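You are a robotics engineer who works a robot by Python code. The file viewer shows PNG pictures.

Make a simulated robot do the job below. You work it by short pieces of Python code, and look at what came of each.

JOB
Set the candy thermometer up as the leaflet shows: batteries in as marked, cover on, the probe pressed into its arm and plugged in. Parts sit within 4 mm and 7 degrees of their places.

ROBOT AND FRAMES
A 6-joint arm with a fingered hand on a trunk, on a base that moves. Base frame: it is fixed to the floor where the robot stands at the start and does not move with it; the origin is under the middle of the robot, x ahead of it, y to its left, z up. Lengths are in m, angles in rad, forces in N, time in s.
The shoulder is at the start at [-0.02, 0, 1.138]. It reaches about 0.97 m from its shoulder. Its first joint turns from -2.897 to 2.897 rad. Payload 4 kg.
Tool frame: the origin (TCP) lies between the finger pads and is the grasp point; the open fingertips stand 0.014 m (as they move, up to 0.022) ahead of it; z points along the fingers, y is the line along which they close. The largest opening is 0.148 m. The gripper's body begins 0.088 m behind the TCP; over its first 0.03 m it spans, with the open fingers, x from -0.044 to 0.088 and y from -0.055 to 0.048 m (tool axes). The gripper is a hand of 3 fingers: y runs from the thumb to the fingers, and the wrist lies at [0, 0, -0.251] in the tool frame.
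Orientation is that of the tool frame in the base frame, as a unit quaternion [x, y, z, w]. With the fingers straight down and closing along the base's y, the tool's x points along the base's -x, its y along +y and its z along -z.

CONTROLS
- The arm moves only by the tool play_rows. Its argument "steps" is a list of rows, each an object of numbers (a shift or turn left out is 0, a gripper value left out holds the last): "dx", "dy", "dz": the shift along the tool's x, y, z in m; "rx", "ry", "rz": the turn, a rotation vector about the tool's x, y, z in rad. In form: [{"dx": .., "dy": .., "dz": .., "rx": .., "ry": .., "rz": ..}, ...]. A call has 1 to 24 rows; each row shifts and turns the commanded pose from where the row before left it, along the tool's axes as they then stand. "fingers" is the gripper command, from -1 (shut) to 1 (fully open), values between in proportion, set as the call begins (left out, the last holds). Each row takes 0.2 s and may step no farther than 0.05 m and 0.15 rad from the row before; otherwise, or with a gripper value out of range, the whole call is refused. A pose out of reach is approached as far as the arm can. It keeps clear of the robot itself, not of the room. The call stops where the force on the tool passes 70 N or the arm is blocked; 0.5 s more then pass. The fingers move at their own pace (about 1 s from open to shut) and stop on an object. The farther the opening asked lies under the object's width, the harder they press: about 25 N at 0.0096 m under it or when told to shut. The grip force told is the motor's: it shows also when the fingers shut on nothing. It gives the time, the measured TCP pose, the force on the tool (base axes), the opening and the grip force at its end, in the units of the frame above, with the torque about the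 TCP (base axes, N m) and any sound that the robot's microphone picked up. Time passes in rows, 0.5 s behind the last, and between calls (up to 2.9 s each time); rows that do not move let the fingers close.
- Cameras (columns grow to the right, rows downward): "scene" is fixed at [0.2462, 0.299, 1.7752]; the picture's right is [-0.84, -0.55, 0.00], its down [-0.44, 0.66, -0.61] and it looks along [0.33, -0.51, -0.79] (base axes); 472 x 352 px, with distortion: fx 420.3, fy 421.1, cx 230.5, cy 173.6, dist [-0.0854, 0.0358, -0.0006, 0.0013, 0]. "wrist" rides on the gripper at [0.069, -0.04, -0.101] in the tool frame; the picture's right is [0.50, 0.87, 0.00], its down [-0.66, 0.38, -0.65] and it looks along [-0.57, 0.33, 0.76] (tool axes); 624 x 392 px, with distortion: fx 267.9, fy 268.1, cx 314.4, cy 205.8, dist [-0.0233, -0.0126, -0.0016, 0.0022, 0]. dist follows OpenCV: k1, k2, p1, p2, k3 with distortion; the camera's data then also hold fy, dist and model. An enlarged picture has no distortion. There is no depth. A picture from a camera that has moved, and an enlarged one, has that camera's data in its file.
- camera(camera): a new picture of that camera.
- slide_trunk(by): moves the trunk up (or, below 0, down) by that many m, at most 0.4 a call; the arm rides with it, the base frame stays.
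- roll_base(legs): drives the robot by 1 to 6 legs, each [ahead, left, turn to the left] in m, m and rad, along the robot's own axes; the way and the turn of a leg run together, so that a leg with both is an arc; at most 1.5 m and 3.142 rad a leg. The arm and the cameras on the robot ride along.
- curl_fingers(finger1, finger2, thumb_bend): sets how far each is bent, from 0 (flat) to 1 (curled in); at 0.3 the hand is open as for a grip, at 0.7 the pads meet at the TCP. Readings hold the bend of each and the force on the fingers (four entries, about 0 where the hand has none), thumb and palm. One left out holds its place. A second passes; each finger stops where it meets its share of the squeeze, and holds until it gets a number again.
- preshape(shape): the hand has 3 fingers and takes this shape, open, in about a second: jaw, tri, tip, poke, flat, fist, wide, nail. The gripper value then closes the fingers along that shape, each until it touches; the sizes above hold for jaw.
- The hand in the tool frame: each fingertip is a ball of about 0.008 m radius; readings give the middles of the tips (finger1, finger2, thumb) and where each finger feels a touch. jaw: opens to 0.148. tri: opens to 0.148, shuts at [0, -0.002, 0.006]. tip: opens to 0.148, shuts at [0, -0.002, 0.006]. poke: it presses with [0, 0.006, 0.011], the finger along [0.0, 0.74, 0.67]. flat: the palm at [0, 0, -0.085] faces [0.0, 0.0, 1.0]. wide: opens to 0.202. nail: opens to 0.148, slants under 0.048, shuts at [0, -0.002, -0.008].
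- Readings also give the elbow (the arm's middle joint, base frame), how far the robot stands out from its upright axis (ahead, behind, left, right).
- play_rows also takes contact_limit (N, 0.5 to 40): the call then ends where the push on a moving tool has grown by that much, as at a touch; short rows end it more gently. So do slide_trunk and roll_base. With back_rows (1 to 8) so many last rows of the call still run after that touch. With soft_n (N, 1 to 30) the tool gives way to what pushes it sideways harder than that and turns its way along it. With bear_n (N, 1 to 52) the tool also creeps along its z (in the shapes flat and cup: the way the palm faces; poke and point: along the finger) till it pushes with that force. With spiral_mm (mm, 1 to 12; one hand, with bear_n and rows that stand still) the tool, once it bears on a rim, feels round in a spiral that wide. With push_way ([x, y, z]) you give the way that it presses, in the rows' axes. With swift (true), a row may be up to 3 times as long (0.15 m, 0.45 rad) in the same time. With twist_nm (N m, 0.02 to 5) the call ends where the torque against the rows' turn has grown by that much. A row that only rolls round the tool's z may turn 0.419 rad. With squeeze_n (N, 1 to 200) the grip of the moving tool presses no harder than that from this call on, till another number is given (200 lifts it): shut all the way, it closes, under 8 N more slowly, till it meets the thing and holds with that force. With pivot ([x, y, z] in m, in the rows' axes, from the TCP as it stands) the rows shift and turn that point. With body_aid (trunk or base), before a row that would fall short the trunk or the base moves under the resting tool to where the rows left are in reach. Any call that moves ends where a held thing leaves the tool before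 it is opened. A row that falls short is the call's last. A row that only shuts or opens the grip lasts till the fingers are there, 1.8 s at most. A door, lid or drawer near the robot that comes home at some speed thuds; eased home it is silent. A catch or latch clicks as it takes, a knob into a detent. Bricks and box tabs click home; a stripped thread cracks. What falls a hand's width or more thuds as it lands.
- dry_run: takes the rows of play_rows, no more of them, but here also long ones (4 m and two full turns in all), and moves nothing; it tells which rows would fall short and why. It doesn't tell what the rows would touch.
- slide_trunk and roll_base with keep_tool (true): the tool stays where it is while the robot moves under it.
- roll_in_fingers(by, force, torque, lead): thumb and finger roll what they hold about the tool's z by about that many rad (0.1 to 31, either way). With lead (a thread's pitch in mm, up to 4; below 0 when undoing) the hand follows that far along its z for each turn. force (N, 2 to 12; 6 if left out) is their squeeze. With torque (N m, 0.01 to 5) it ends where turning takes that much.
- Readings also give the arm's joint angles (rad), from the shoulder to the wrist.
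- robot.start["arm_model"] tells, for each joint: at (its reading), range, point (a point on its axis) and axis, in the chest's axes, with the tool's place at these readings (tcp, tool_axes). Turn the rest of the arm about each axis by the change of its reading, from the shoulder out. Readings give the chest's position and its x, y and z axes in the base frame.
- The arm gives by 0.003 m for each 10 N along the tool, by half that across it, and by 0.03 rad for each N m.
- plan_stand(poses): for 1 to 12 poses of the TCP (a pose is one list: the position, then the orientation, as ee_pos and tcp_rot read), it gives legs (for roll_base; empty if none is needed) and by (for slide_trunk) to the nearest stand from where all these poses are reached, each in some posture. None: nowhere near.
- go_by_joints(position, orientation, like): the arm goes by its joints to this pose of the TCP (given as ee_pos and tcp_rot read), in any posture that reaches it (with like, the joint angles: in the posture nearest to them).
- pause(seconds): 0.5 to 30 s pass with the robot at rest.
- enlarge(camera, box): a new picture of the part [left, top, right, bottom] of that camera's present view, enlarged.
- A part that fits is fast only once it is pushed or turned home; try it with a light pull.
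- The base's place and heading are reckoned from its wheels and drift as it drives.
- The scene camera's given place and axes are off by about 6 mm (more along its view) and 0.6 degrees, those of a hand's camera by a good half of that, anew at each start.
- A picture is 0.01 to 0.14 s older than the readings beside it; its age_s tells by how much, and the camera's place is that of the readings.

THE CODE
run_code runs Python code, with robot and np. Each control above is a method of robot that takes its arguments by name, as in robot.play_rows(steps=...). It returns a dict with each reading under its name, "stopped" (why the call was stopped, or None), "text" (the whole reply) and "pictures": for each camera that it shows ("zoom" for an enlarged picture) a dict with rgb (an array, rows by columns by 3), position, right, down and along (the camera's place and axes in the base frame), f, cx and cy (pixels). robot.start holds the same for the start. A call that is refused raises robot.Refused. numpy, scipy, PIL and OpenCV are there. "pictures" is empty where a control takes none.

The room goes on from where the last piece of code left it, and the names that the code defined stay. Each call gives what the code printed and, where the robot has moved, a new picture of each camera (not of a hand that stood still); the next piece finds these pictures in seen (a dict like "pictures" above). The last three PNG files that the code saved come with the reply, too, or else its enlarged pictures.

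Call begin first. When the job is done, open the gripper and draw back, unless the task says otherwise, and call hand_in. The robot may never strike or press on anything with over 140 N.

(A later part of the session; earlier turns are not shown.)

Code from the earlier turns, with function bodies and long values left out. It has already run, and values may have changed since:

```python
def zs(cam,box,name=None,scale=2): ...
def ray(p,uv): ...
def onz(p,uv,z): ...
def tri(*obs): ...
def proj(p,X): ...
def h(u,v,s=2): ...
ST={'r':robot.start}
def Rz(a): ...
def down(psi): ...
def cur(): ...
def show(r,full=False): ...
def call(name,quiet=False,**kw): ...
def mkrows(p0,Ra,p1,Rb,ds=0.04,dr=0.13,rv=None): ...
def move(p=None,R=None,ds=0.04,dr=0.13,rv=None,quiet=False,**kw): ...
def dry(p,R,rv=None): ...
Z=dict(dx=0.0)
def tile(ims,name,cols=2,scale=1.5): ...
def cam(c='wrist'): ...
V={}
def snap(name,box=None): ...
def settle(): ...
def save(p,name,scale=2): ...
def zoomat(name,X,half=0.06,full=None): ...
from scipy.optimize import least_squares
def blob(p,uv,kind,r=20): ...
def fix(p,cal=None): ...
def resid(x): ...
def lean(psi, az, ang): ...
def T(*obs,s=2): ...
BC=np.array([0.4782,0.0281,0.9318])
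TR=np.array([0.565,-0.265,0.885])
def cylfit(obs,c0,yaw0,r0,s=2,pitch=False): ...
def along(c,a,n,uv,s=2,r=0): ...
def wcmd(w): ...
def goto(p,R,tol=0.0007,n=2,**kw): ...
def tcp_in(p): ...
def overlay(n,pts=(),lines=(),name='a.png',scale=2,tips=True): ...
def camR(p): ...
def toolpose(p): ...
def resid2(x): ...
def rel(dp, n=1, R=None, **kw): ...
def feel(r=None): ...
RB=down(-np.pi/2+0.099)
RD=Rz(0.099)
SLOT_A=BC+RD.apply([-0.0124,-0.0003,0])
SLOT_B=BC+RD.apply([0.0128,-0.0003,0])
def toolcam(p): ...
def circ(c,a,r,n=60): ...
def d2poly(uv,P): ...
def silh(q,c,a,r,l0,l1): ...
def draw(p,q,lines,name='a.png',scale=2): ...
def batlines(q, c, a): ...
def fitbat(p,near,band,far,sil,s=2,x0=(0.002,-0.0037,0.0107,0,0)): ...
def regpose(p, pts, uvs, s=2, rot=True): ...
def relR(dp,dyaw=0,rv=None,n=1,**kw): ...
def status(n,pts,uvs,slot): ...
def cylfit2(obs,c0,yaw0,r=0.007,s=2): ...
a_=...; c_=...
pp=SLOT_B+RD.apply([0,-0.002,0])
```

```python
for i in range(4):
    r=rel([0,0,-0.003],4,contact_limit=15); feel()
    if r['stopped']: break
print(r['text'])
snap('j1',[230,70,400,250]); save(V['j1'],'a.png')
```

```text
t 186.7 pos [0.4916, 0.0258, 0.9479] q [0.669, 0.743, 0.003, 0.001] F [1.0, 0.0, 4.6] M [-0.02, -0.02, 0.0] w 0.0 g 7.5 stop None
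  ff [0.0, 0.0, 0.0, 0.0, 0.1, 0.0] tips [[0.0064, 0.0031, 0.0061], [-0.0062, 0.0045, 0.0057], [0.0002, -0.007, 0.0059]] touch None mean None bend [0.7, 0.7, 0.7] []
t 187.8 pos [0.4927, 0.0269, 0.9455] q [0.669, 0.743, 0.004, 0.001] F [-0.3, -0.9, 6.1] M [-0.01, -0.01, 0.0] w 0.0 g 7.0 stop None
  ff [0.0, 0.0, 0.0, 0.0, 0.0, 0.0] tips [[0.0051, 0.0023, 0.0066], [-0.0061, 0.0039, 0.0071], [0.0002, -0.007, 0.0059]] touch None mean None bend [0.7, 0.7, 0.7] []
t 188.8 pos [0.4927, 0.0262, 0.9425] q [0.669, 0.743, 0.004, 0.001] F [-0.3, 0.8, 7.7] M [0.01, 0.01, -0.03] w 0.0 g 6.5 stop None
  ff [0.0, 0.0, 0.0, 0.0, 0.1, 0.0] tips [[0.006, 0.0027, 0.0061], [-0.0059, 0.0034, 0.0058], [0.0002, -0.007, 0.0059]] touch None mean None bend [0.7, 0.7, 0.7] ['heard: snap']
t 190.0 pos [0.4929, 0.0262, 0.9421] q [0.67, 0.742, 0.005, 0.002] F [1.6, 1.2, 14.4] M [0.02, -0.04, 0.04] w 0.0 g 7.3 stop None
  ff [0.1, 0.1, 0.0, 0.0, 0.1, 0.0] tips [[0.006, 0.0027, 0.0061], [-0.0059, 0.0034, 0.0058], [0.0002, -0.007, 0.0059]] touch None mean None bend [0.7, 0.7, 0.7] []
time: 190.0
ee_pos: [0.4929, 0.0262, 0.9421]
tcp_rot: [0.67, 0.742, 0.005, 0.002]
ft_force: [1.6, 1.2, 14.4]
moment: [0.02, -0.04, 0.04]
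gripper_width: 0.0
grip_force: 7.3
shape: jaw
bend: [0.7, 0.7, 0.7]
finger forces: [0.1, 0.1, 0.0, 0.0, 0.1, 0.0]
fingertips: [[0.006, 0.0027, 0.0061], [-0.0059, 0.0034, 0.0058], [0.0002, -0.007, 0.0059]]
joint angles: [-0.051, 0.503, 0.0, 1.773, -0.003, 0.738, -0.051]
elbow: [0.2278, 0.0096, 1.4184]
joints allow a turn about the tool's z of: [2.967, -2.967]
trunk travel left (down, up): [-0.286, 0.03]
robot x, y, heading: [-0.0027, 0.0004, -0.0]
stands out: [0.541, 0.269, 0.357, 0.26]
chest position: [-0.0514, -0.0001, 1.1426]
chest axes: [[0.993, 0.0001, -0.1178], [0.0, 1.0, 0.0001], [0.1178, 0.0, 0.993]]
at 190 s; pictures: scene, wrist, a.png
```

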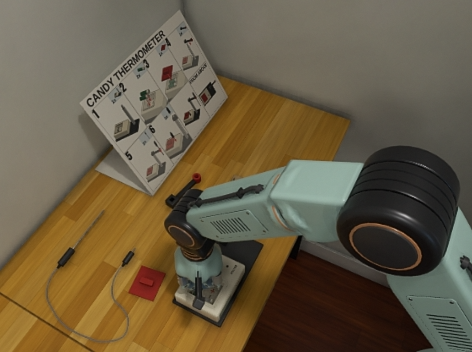

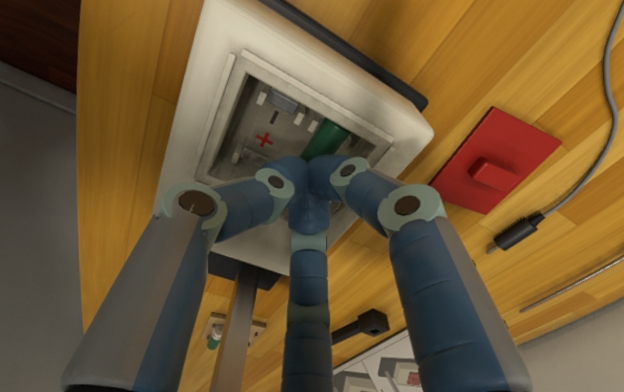

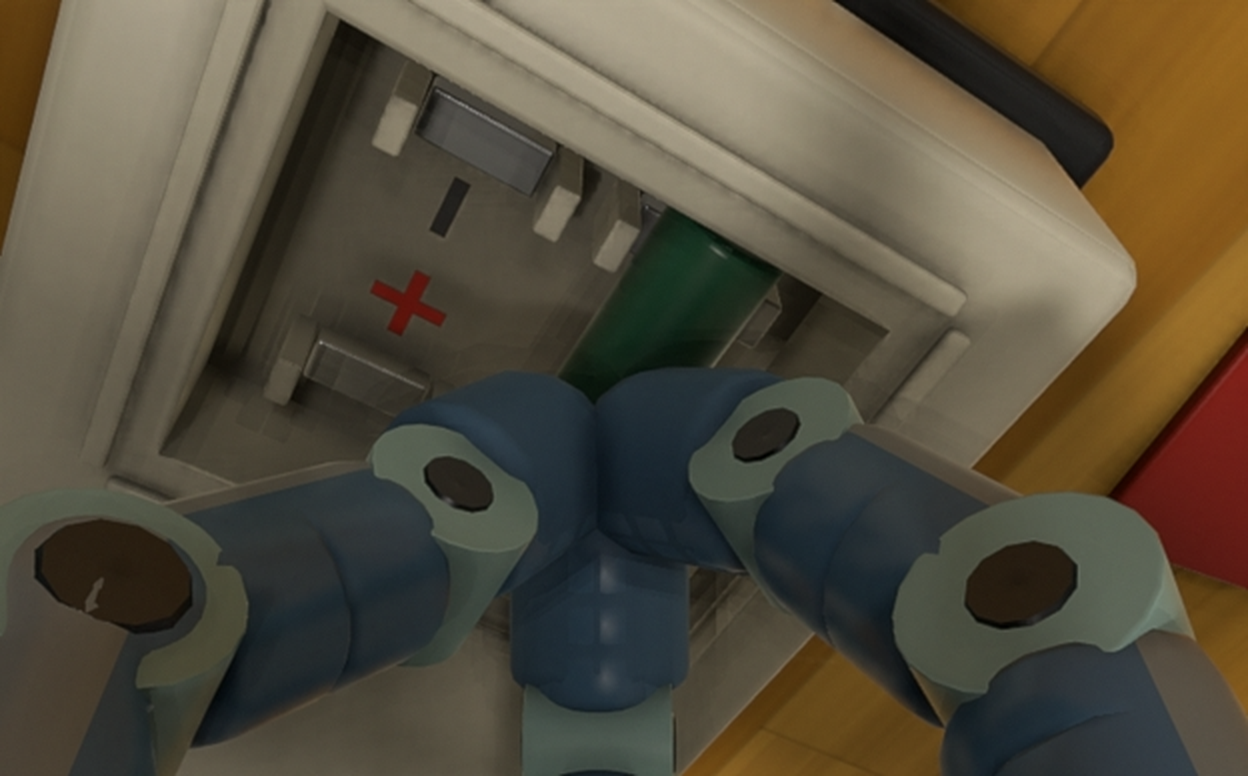

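```python
def show(r,full=False):
    if full: print(r['text']); return
    print('t',r['time'],'pos',r['ee_pos'],'q',r['tcp_rot'],'F',r['ft_force'],'M',r['moment'],'w',r['gripper_width'],'g',r['grip_force'],'stop',r['stopped'],[l for l in r['text'].split('\n') if 'heard' in l])
rel([0,0,0.03],4)
move([0.48,0.05,1.02],RB,fingers=0.3,squeeze_n=200); settle(); zoomat('k0',BC,0.04); save(V['k0'],'a.png')
move([0.48,0.05,1.14],RB,quiet=True)
move([0.55,-0.27,1.14],RB,quiet=True)
move([0.55,-0.27,1.0],down(-2.8)); settle(); zoomat('k1',TR,0.05); save(V['k1'],'b.png')
RT2=down(-1.5*np.pi+0.15)
move([0.55,-0.28,0.98],RT2); settle(); zoomat('k2',TR,0.05); save(V['k2'],'c.png'); print(ST['r']['joint angles'])
```

```text
t 191.2 pos [0.4916, 0.0271, 0.9688] q [0.67, 0.742, 0.004, 0.001] F [0.1, 1.2, 0.1] M [0.03, 0.01, 0.0] w 0.0 g 6.9 stop None []
t 192.1 pos [0.4809, 0.0508, 1.0193] q [0.67, 0.742, -0.001, 0.0] F [0.0, -0.5, -1.1] M [0.01, -0.01, 0.04] w 0.0939 g 0.0 stop None []
t 199.5 pos [0.5495, -0.2692, 0.9983] q [0.985, 0.174, -0.002, 0.0] F [-0.7, 1.0, 0.1] M [-0.01, -0.01, 0.01] w 0.0957 g 0.0 stop None []
t 203.2 pos [0.5487, -0.2806, 0.9822] q [0.757, -0.654, 0.0, 0.001] F [-1.1, 0.7, 0.2] M [-0.02, 0.0, -0.01] w 0.0957 g 0.0 stop None []
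[0.468, 0.759, 0.0, 1.168, 0.059, 1.11, 2.503]
at 204 s; pictures: scene, wrist, a.png, b.png, c.png
```

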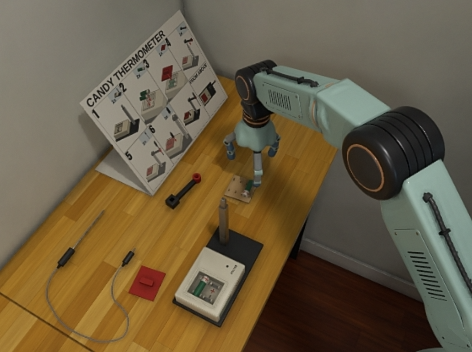

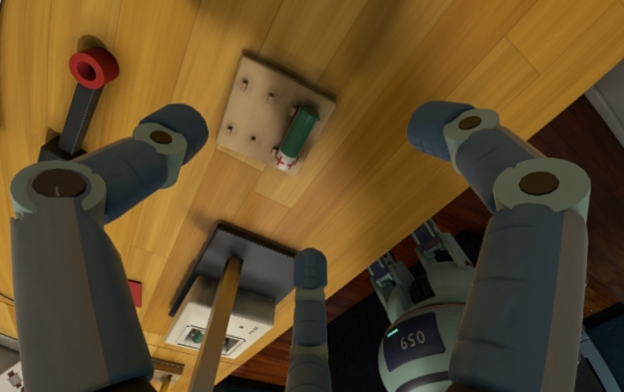

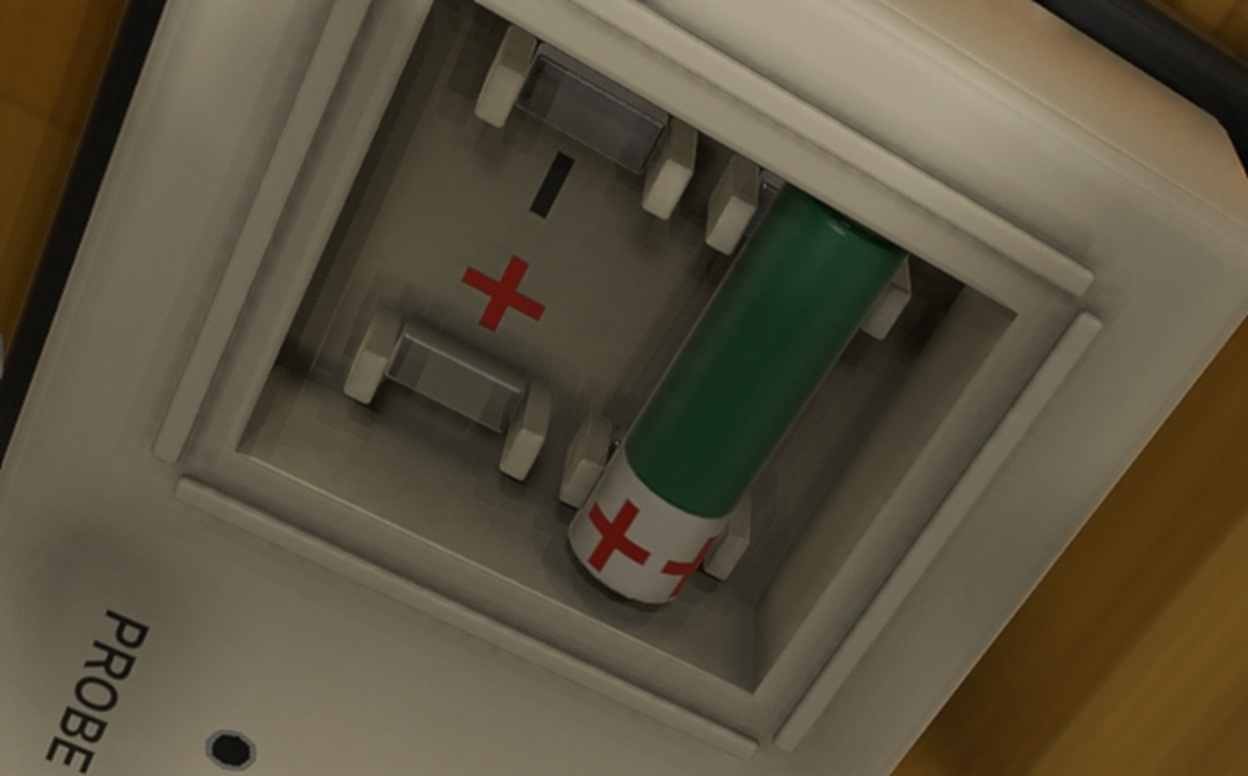

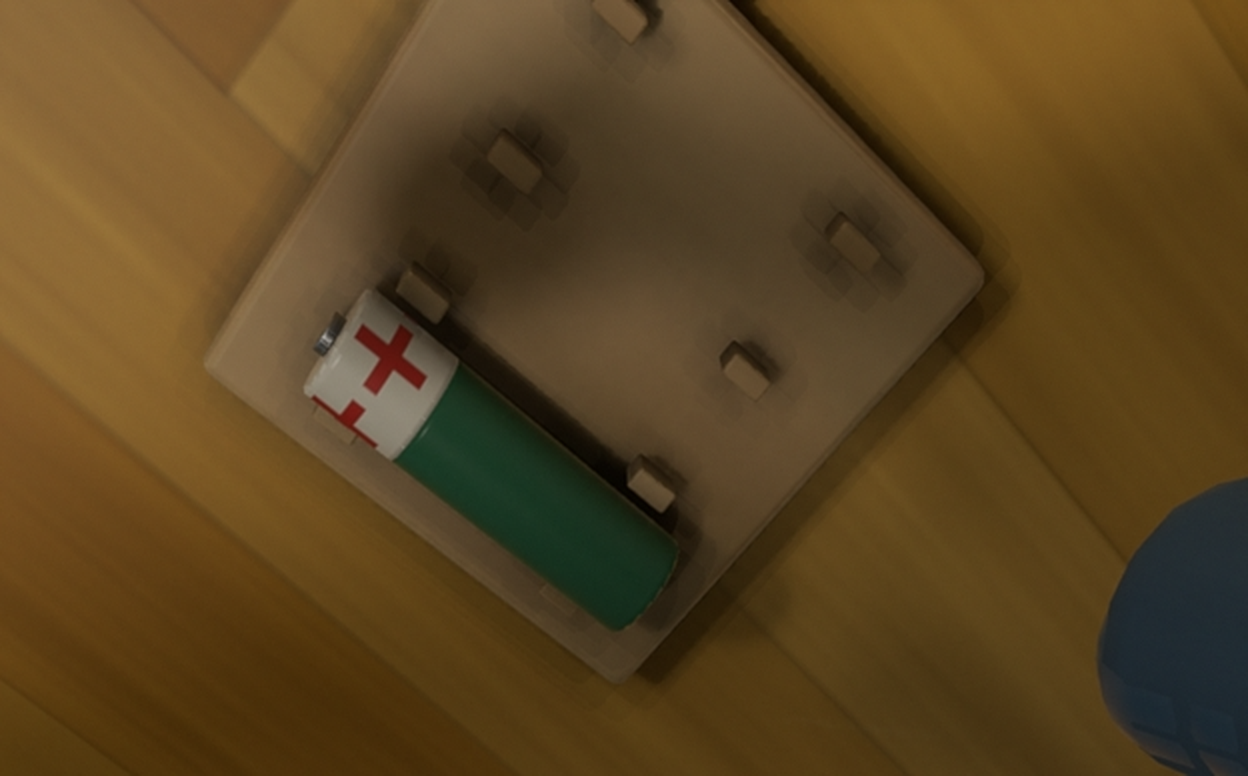

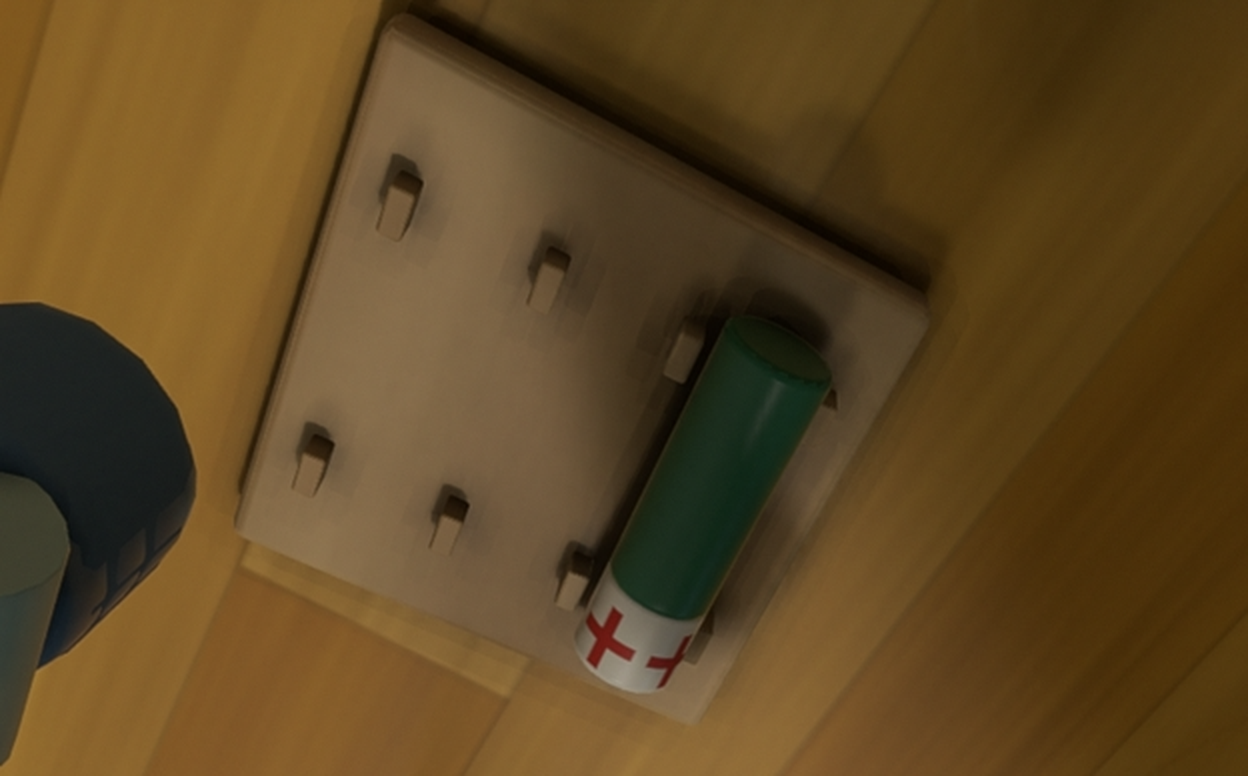

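```python
cN,aN,rN=cylfit([('k1',[(372,290),(460,361),(677,545),(308,395),(395,462),(612,628)]),('k2',[(727,321),(611,561),(830,390),(700,620)])],[0.55,-0.262,0.898],1.72,0.007)
l=[along(cN,aN,'k1',(665,595),r=rN),along(cN,aN,'k1',(434,410),r=rN),along(cN,aN,'k2',(783,374),r=rN),along(cN,aN,'k2',(650,610),r=rN)]; print(l)
CN=cN+aN*np.mean([l[0]+0.024,l[1]-0.011,l[2]+0.024,l[3]-0.011]); print(CN)
RT2=down(np.arctan2(aN[1],aN[0])-2*np.pi)
pg=CN+RT2.apply([0,0.0045,0]); pg[2]=0.9085
goto(pg+[0,0,0.03],RT2,fingers=wcmd(0.036))
goto(pg+[0,0,0.012],RT2); rel([0,0,-0.012],6,contact_limit=2.5); feel()
snap('k3',[200,95,440,265]); overlay('k3',lines=[[CN-aN*0.024,CN+aN*0.024]]); print(toolpose(V['k3'])[0],pg)
```

```text
c [ 0.548  -0.2624  0.893 ] yaw 1.7626212156674121 r 0.007086831735361939 res [-0.08  0.13 -0.19  0.16  0.05 -0.37  0.1   0.04  0.36 -0.19]
[np.float64(-0.02496981224167655), np.float64(0.012014230623723875), np.float64(-0.021984216338614065), np.float64(0.013949213507403427)]
[ 0.5478 -0.2612  0.893 ]
t 206.0 pos [0.5431, -0.2627, 0.9374] q [0.772, -0.636, 0.0, 0.001] F [0.2, 0.8, 0.7] M [0.0, 0.03, 0.02] w 0.0348 g 0.1 stop None []
t 207.7 pos [0.5433, -0.2641, 0.9222] q [0.772, -0.636, 0.0, 0.001] F [0.5, -0.2, -0.6] M [0.0, -0.02, -0.01] w 0.0348 g 0.1 stop None []
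t 209.3 pos [0.5434, -0.2637, 0.9089] q [0.772, -0.636, 0.0, 0.001] F [0.1, 0.3, -0.2] M [-0.05, 0.02, 0.01] w 0.0348 g 0.2 stop None []
  ff [0.1, 0.0, 0.1, 0.1, 0.1, 0.0] tips [[0.0211, 0.0126, 0.0057], [-0.0226, 0.0134, 0.0059], [0.0006, -0.0256, 0.0067]] touch None mean None bend [0.6, 0.6, 0.6] []
[ 0.5427 -0.265   0.9105] [ 0.5434 -0.262   0.9085]
at 209 s; pictures: scene, wrist, a.png
```

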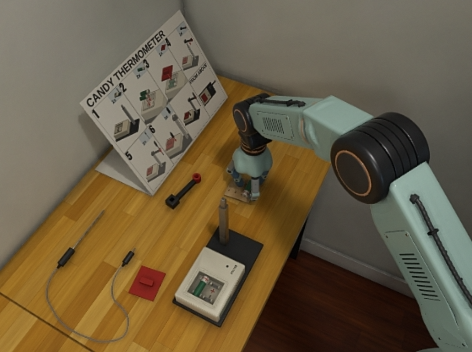

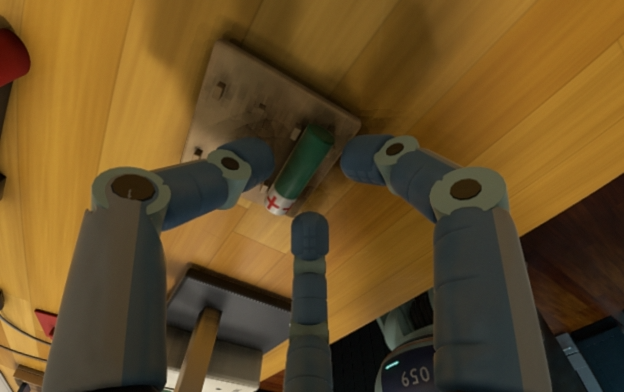

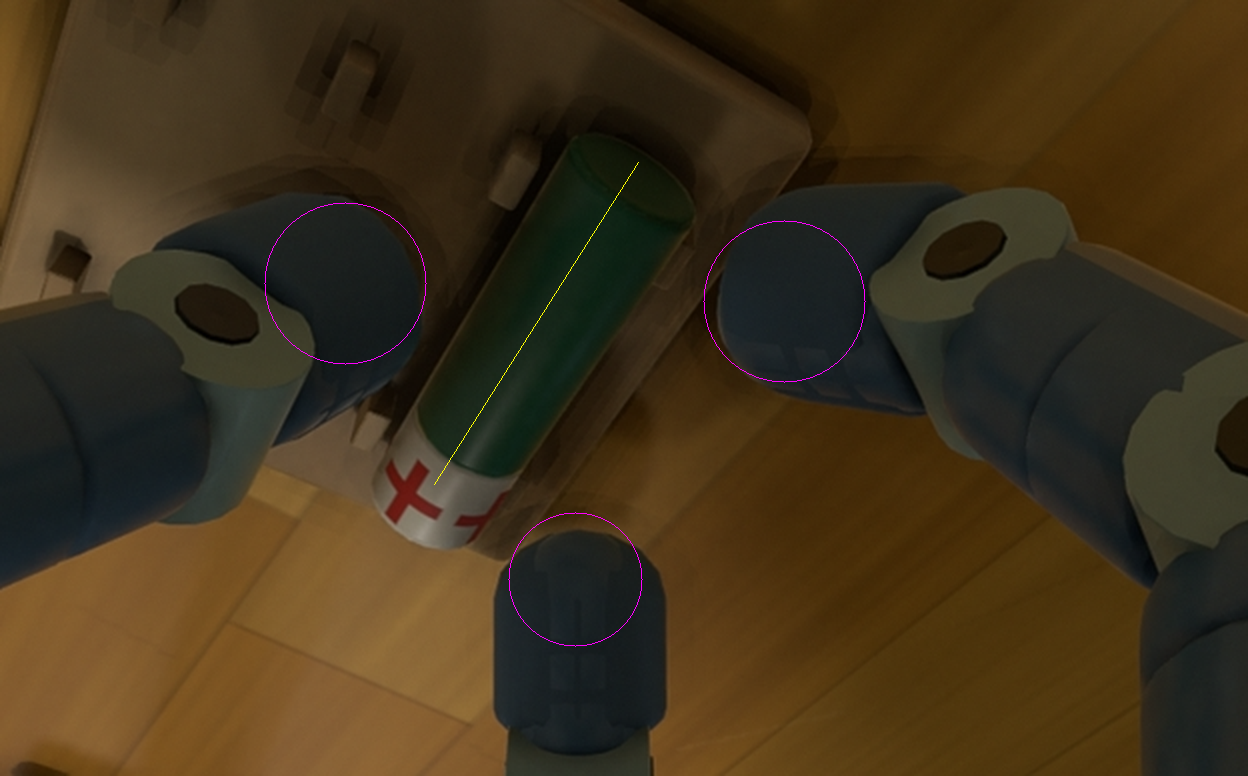

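```python
rel([0,0.0015,-0.002],2)
r=call('play_rows',steps=[Z]*8,fingers=-1,squeeze_n=7); feel()
rel([0,0,0.015],5); feel()
snap('k4',[200,95,440,265]); save(V['k4'],'a.png')
zs('scene',[205,140,275,210],'b.png');
```

```text
t 210.0 pos [0.5435, -0.2623, 0.9081] q [0.772, -0.636, 0.0, 0.001] F [0.6, 0.9, 0.1] M [0.01, -0.05, 0.01] w 0.0348 g 0.1 stop None []
t 212.8 pos [0.5434, -0.2624, 0.9084] q [0.772, -0.636, 0.0, 0.001] F [-0.2, 0.0, 0.6] M [-0.06, 0.0, 0.01] w 0.0143 g 4.6 stop None []
  ff [3.1, 3.1, 0.0, 0.0, 5.6, 0.0] tips [[0.0088, 0.0069, 0.0041], [-0.0082, 0.0072, 0.0037], [0.0008, -0.016, 0.005]] touch [[0.0076, 0.0021, 0.0135], [-0.0078, 0.0015, 0.0127], [-0.0002, -0.0112, 0.0095]] mean [0.24, -0.14, 0.64] bend [0.7, 0.7, 0.65] []
t 214.2 pos [0.5441, -0.2614, 0.9231] q [0.772, -0.636, 0.0, 0.001] F [0.0, -0.7, 0.0] M [0.03, -0.01, 0.0] w 0.0135 g 5.0 stop None []
  ff [3.0, 2.7, 0.1, 0.0, 5.2, 0.0] tips [[0.0088, 0.0069, 0.0041], [-0.0076, 0.0062, 0.0045], [0.0002, -0.0149, 0.0052]] touch [[0.0081, 0.0025, 0.0126], [-0.0078, 0.0017, 0.0127], [-0.0003, -0.011, 0.0091]] mean None bend [0.7, 0.69, 0.65] []
at 214 s; pictures: scene, wrist, a.png, b.png
```

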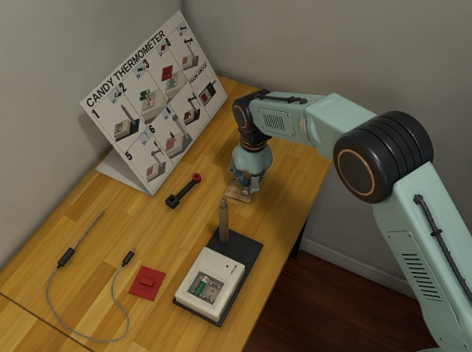

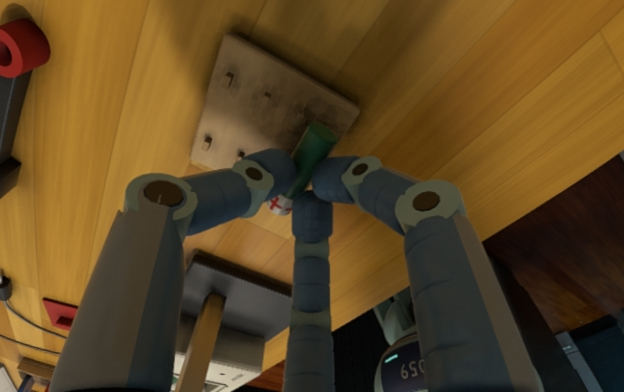

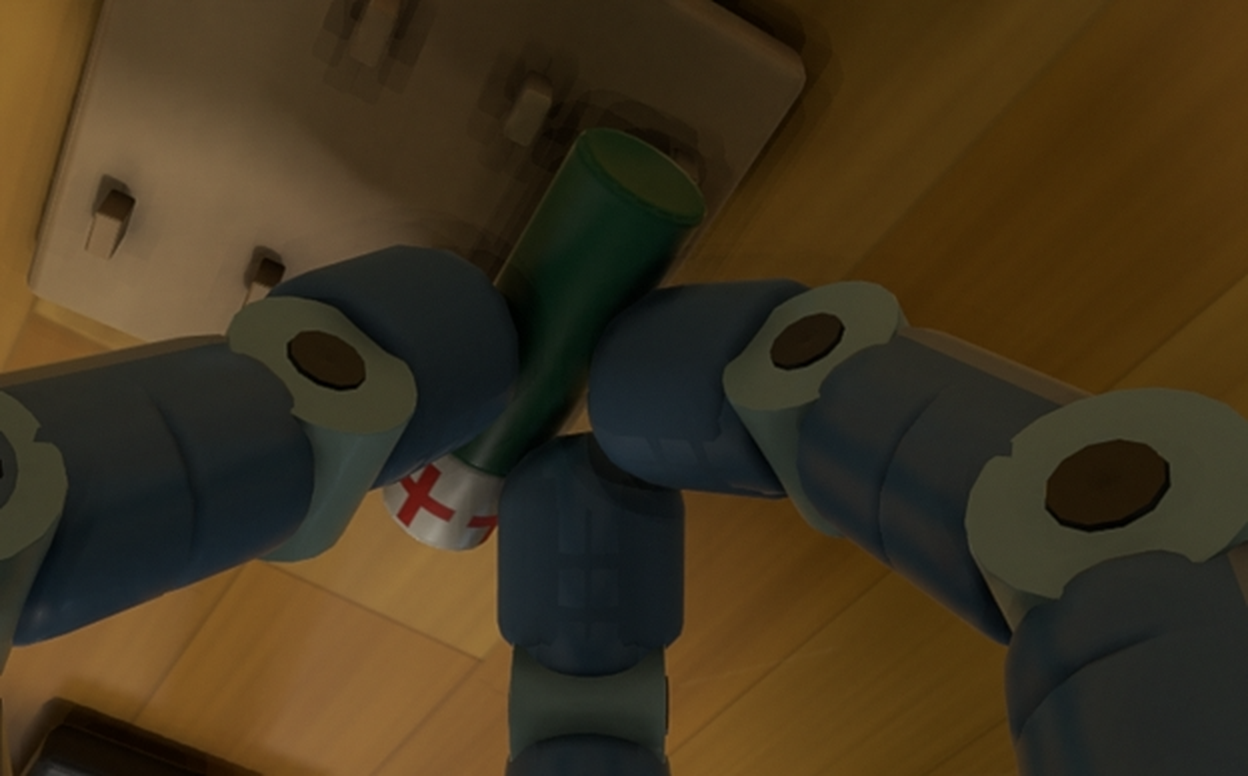

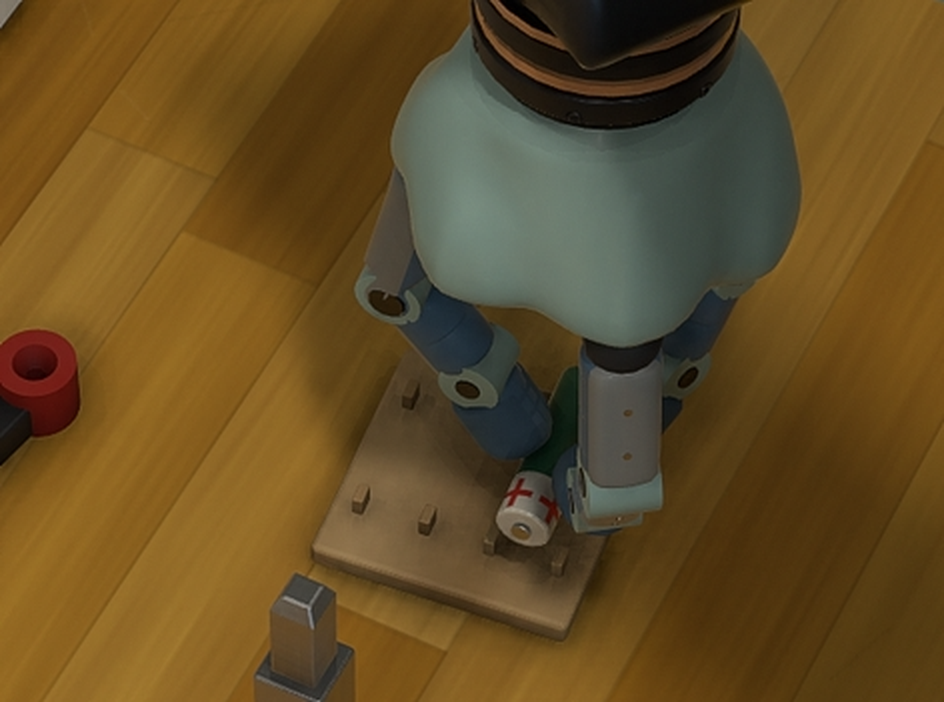

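```python
move([0.53,-0.26,1.13],RT2,ds=0.025)
move([0.53,-0.26,1.13],down(-3.0),dr=0.1,quiet=True); move([0.53,-0.26,1.13],RB,dr=0.1)
pA=SLOT_A+RB.apply([0,0.005,0])
move([pA[0],pA[1],1.13],RB,ds=0.025)
goto([pA[0],pA[1],0.968],RB,ds=0.025); settle(); feel()
snap('l0',[230,70,400,250]); save(V['l0'],'a.png')
```

```text
t 215.8 pos [0.5384, -0.2618, 1.0393] q [0.772, -0.636, 0.002, 0.001] F [-0.7, -0.3, 0.8] M [0.02, -0.03, 0.02] w 0.0 g 0.7 stop stopped in row 7: the held thing left the tool; the commanded pose is now the measured one []
t 223.0 pos [0.5294, -0.2597, 1.1303] q [0.672, 0.741, -0.002, 0.001] F [0.3, 0.3, -0.7] M [0.01, 0.01, -0.04] w 0.0 g 7.5 stop None []
t 225.9 pos [0.4718, 0.028, 1.1286] q [0.672, 0.74, -0.001, 0.004] F [-0.7, 0.9, -0.1] M [0.03, 0.0, 0.03] w 0.0 g 6.8 stop None []
t 228.8 pos [0.4711, 0.028, 0.9674] q [0.672, 0.741, -0.001, 0.002] F [0.0, 0.0, 0.0] M [0.03, 0.04, -0.02] w 0.0 g 6.4 stop None []
  ff [0.0, 0.1, 0.0, 0.0, 0.0, 0.1] tips [[0.0056, 0.0029, 0.0072], [-0.0058, 0.0029, 0.0056], [0.0003, -0.0072, 0.0055]] touch None mean [0.02, 0.05, -0.01] bend [0.7, 0.7, 0.7] []
at 229 s; pictures: scene, wrist, a.png
```

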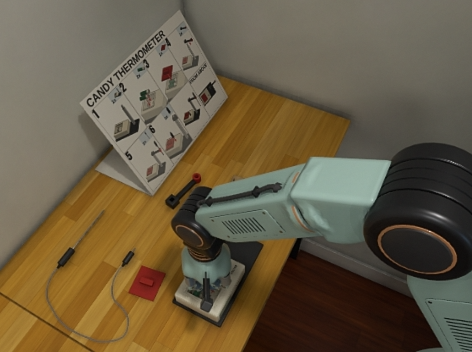

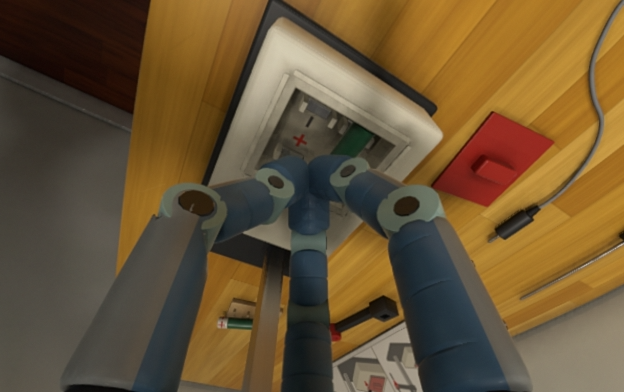

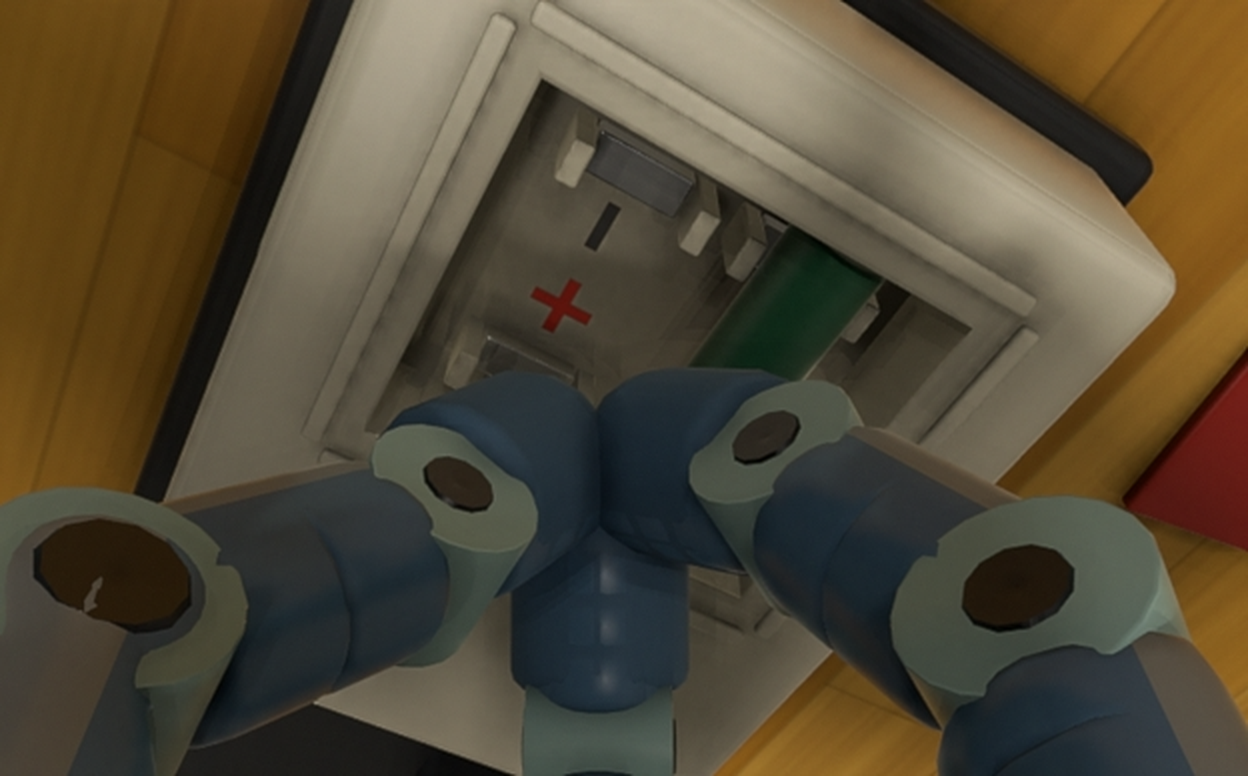

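```python
class Stop(Exception): pass
def mv(*a,**k):
    r=move(*a,**k)
    if r['stopped']: raise Stop(r['stopped'])
    return r
def gt(*a,**k):
    r=goto(*a,**k)
    if r['stopped']: raise Stop(r['stopped'])
    return r
mv([0.47,0.03,1.14],RB,quiet=True)
mv([0.52,-0.27,1.14],RB,fingers=0.6,squeeze_n=200,quiet=True)
mv([0.54,-0.28,1.0],RB); settle(); zoomat('m0',TR+[0,-0.02,0],0.07); save(V['m0'],'a.png')
```

```text
t 234.1 pos [0.539, -0.2789, 0.9985] q [0.672, 0.741, -0.002, 0.0] F [-0.1, 0.4, 0.0] M [0.0, 0.02, -0.04] w 0.1163 g 0.0 stop None []
at 235 s; pictures: scene, wrist, a.png
```

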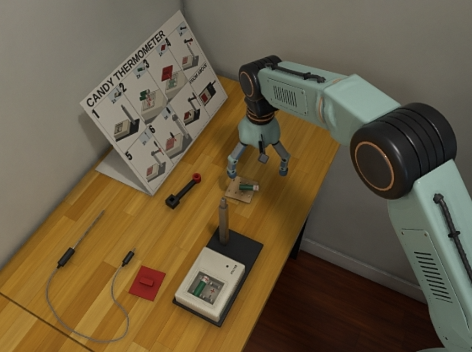

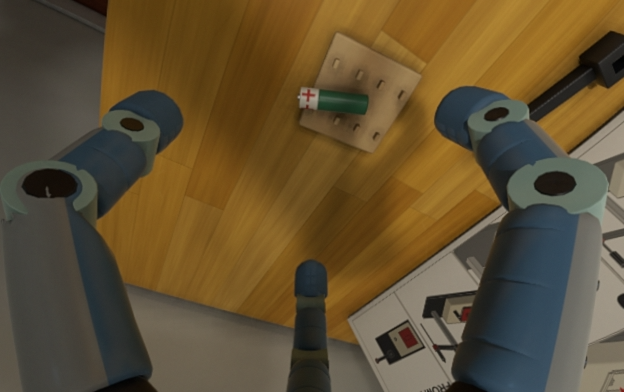

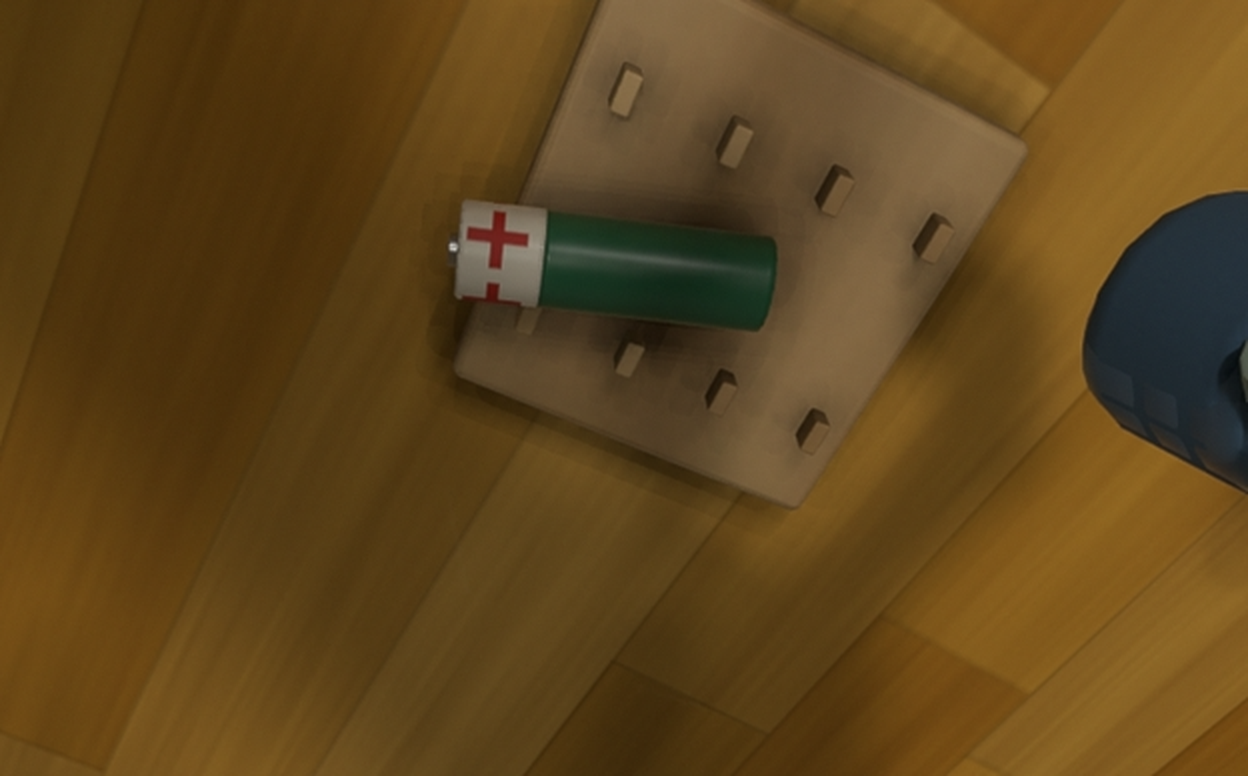

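```python
mv([0.54,-0.29,1.0],down(-2.9)); settle(); zoomat('m1',[0.55,-0.275,0.895],0.045); save(V['m1'],'a.png')
mv([0.55,-0.29,1.0],down(-0.2)) if False else None
mv([0.55,-0.28,1.0],down(-4.2)); settle(); zoomat('m2',[0.55,-0.275,0.895],0.045); save(V['m2'],'b.png')
zs('scene',[215,165,275,210],'c.png');
```

```text
t 237.3 pos [0.541, -0.2901, 0.9982] q [0.992, 0.123, 0.002, -0.002] F [-0.1, 0.3, -0.5] M [0.02, -0.01, 0.0] w 0.1163 g 0.0 stop None []
t 240.4 pos [0.55, -0.2793, 1.0033] q [0.861, -0.509, -0.001, 0.001] F [-0.6, -0.5, -0.1] M [0.0, -0.01, 0.02] w 0.1163 g 0.0 stop None []
at 241 s; pictures: scene, wrist, a.png, b.png, c.png
```

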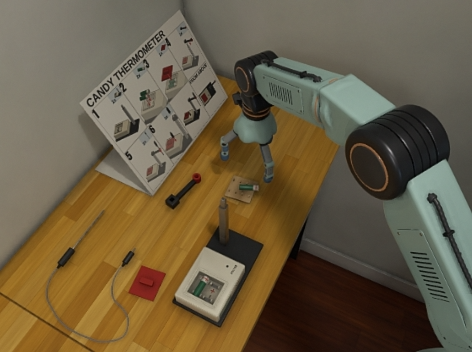

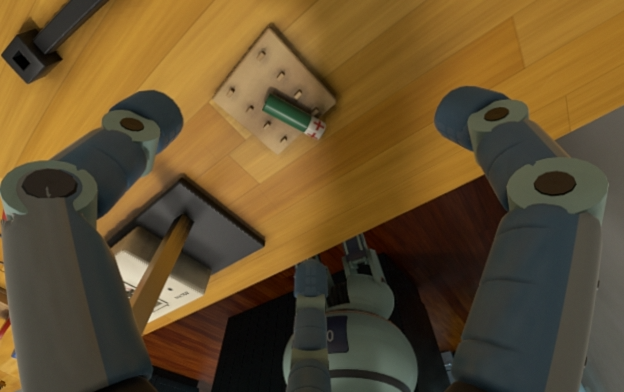

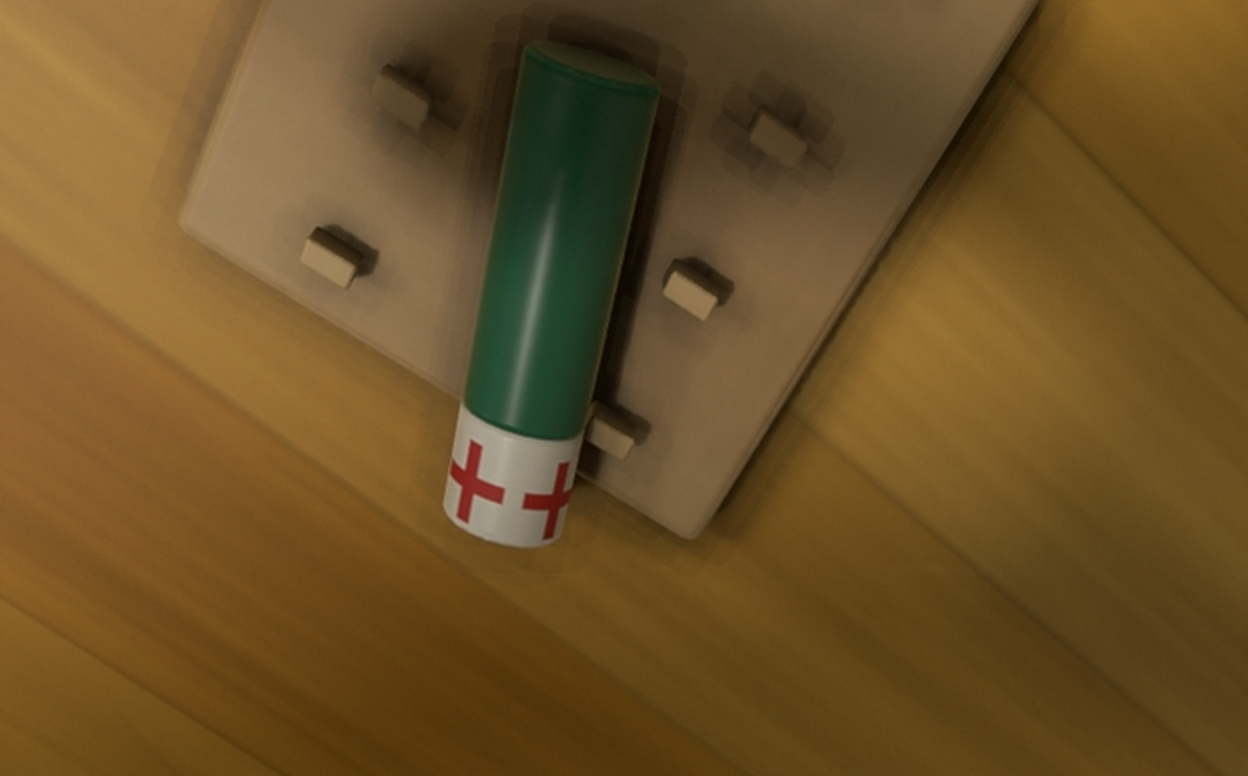

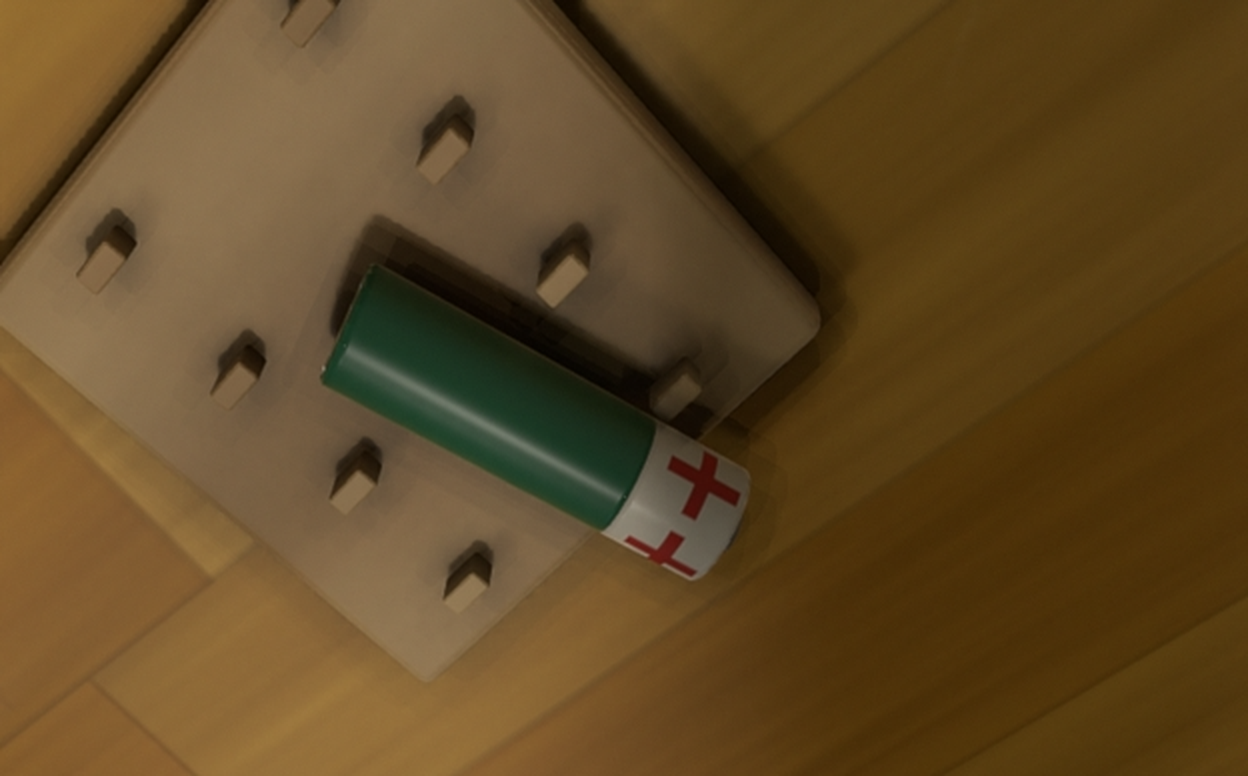

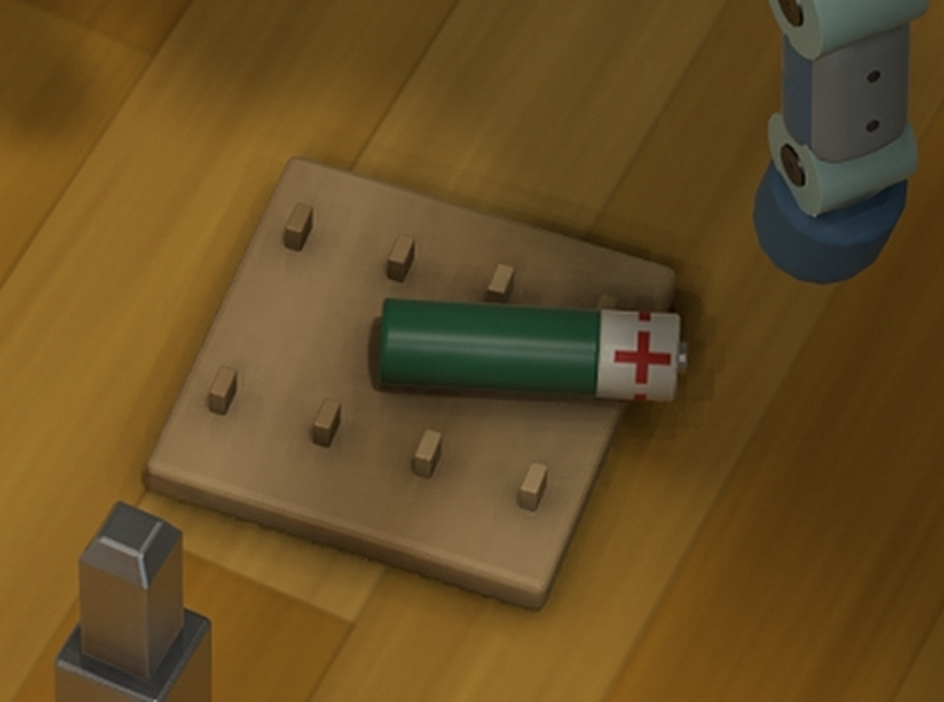

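```python
cN,aN,rN=cylfit([('m0',[(465,200),(548,209),(770,237),(460,298),(540,306),(760,330)]),('m1',[(524,50),(463,402),(444,500),(658,92),(585,428),(565,525)]),('m2',[(374,264),(657,419),(746,470),(325,384),(603,532),(688,578)])],[0.55,-0.272,0.895],0.58,0.007)
l=[along(cN,aN,'m0',(776,280),r=rN),along(cN,aN,'m0',(545,258),r=rN),along(cN,aN,'m1',(590,80),r=rN),along(cN,aN,'m1',(522,433),r=rN),along(cN,aN,'m2',(346,325),r=rN),along(cN,aN,'m2',(640,478),r=rN)]; print(np.array(l))
CN=cN+aN*np.mean([l[0]-0.024,l[1]+0.011,l[2]-0.024,l[3]+0.011,l[4]-0.024,l[5]+0.011]); print(CN)
nN=np.array([-aN[1],aN[0],0])
CH={'s1':[('m0',(527,320)),('m1',(610,438)),('m2',(676,395))],'s2':[('m0',(628,362)),('m1',(690,298)),('m2',(562,282))],'s3':[('m0',(720,398)),('m1',(777,142)),('m2',(443,157))],
'n1':[('m0',(625,95)),('m1',(328,265)),('m2',(465,590))],'n2':[('m0',(734,148)),('m1',(400,102)),('m2',(354,491))],'n3':[('m0',(834,196)),('m2',(236,385))],'corner':[('m0',(455,370)),('m1',(692,538)),('m2',(819,325))]}
for k,o in CH.items():
    X,e=T(*o); print(k,X,e,np.array([(X-CN)@aN,(X-CN)@nN,X[2]-CN[2]])*1000)
```

```text
c [ 0.547  -0.2667  0.8965] yaw 0.5125369184642284 r 0.007099074084596346 res [-0.24 -0.16 -0.5   0.26  0.15  0.11  0.45  0.44  0.67 -0.49 -0.36 -0.19  0.08  0.33  0.19 -0.36 -0.24 -0.13]
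[ 0.0261 -0.0095  0.0274 -0.0078  0.0276 -0.0084]
[ 0.5494 -0.2653  0.8965]
s1 [ 0.5438 -0.2806  0.8935] [0.0015 0.0008 0.0007] [-12.3955 -10.5449  -3.0698]
s2 [ 0.5615 -0.2764  0.8942] [0.0013 0.0007 0.0007] [  5.117  -15.5956  -2.3034]
s3 [ 0.5787 -0.2725  0.8933] [0.0014 0.0008 0.0007] [ 22.0696 -20.6083  -3.2758]
n1 [ 0.5359 -0.2452  0.8933] [0.0012 0.0007 0.0008] [-1.8835 24.2027 -3.2186]
n2 [ 0.5537 -0.2413  0.8935] [0.0012 0.0008 0.0005] [15.5894 18.8591 -3.0725]
n3 [ 0.5709 -0.2379  0.8938] [0.0009 0.0009] [32.2113 13.3874 -2.779 ]
corner [ 0.5401 -0.2977  0.8864] [0.0011 0.0006 0.0005] [-23.9811 -23.6683 -10.1133]
at 241 s; pictures: none, as the robot has not moved
```

```python
RT3=down(0.5125)
mv([0.55,-0.28,1.0],down(-2.0),quiet=True); mv([0.55,-0.28,1.0],down(-0.5),quiet=True,fingers=wcmd(0.03))
pg=CN+aN*(-0.0055)+nN*0.0082
gt([pg[0],pg[1],0.95],RT3,squeeze_n=9)
r=call('curl_fingers',finger1=0.665,finger2=0.665,thumb_bend=0.612); feel()
gt([pg[0],pg[1],0.925],RT3); settle()
snap('n0',[200,95,440,265]); overlay('n0',lines=[[CN-aN*0.024,CN+aN*0.024]]); print(toolpose(V['n0'])[0],pg)
zs('scene',[215,165,275,210],'b.png');
```

```text
t 250.9 pos [0.5393, -0.2611, 0.9496] q [-0.254, 0.967, 0.001, -0.004] F [-0.1, 0.3, 0.1] M [-0.04, -0.04, -0.04] w 0.031 g 0.0 stop None []
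t 251.8 pos [0.5398, -0.2614, 0.9498] q [-0.253, 0.967, 0.002, -0.003] F [-0.4, 0.3, 0.4] M [0.0, -0.04, 0.02] w 0.0197 g 0.1 stop None []
  ff [0.0, 0.0, 0.0, 0.0, 0.0, 0.1] tips [[0.0137, 0.0079, 0.0057], [-0.0134, 0.0083, 0.0052], [-0.0005, -0.0247, 0.0061]] touch None mean [-0.22, -0.09, -0.11] bend [0.66, 0.66, 0.61] []
t 253.7 pos [0.5407, -0.2609, 0.9252] q [-0.253, 0.968, -0.002, -0.002] F [0.6, 0.6, 0.2] M [-0.02, -0.02, 0.01] w 0.0201 g 0.2 stop None []
[ 0.539  -0.2626  0.9253] [ 0.5406 -0.2609  0.8965]
at 254 s; pictures: scene, wrist, a.png, b.png
```

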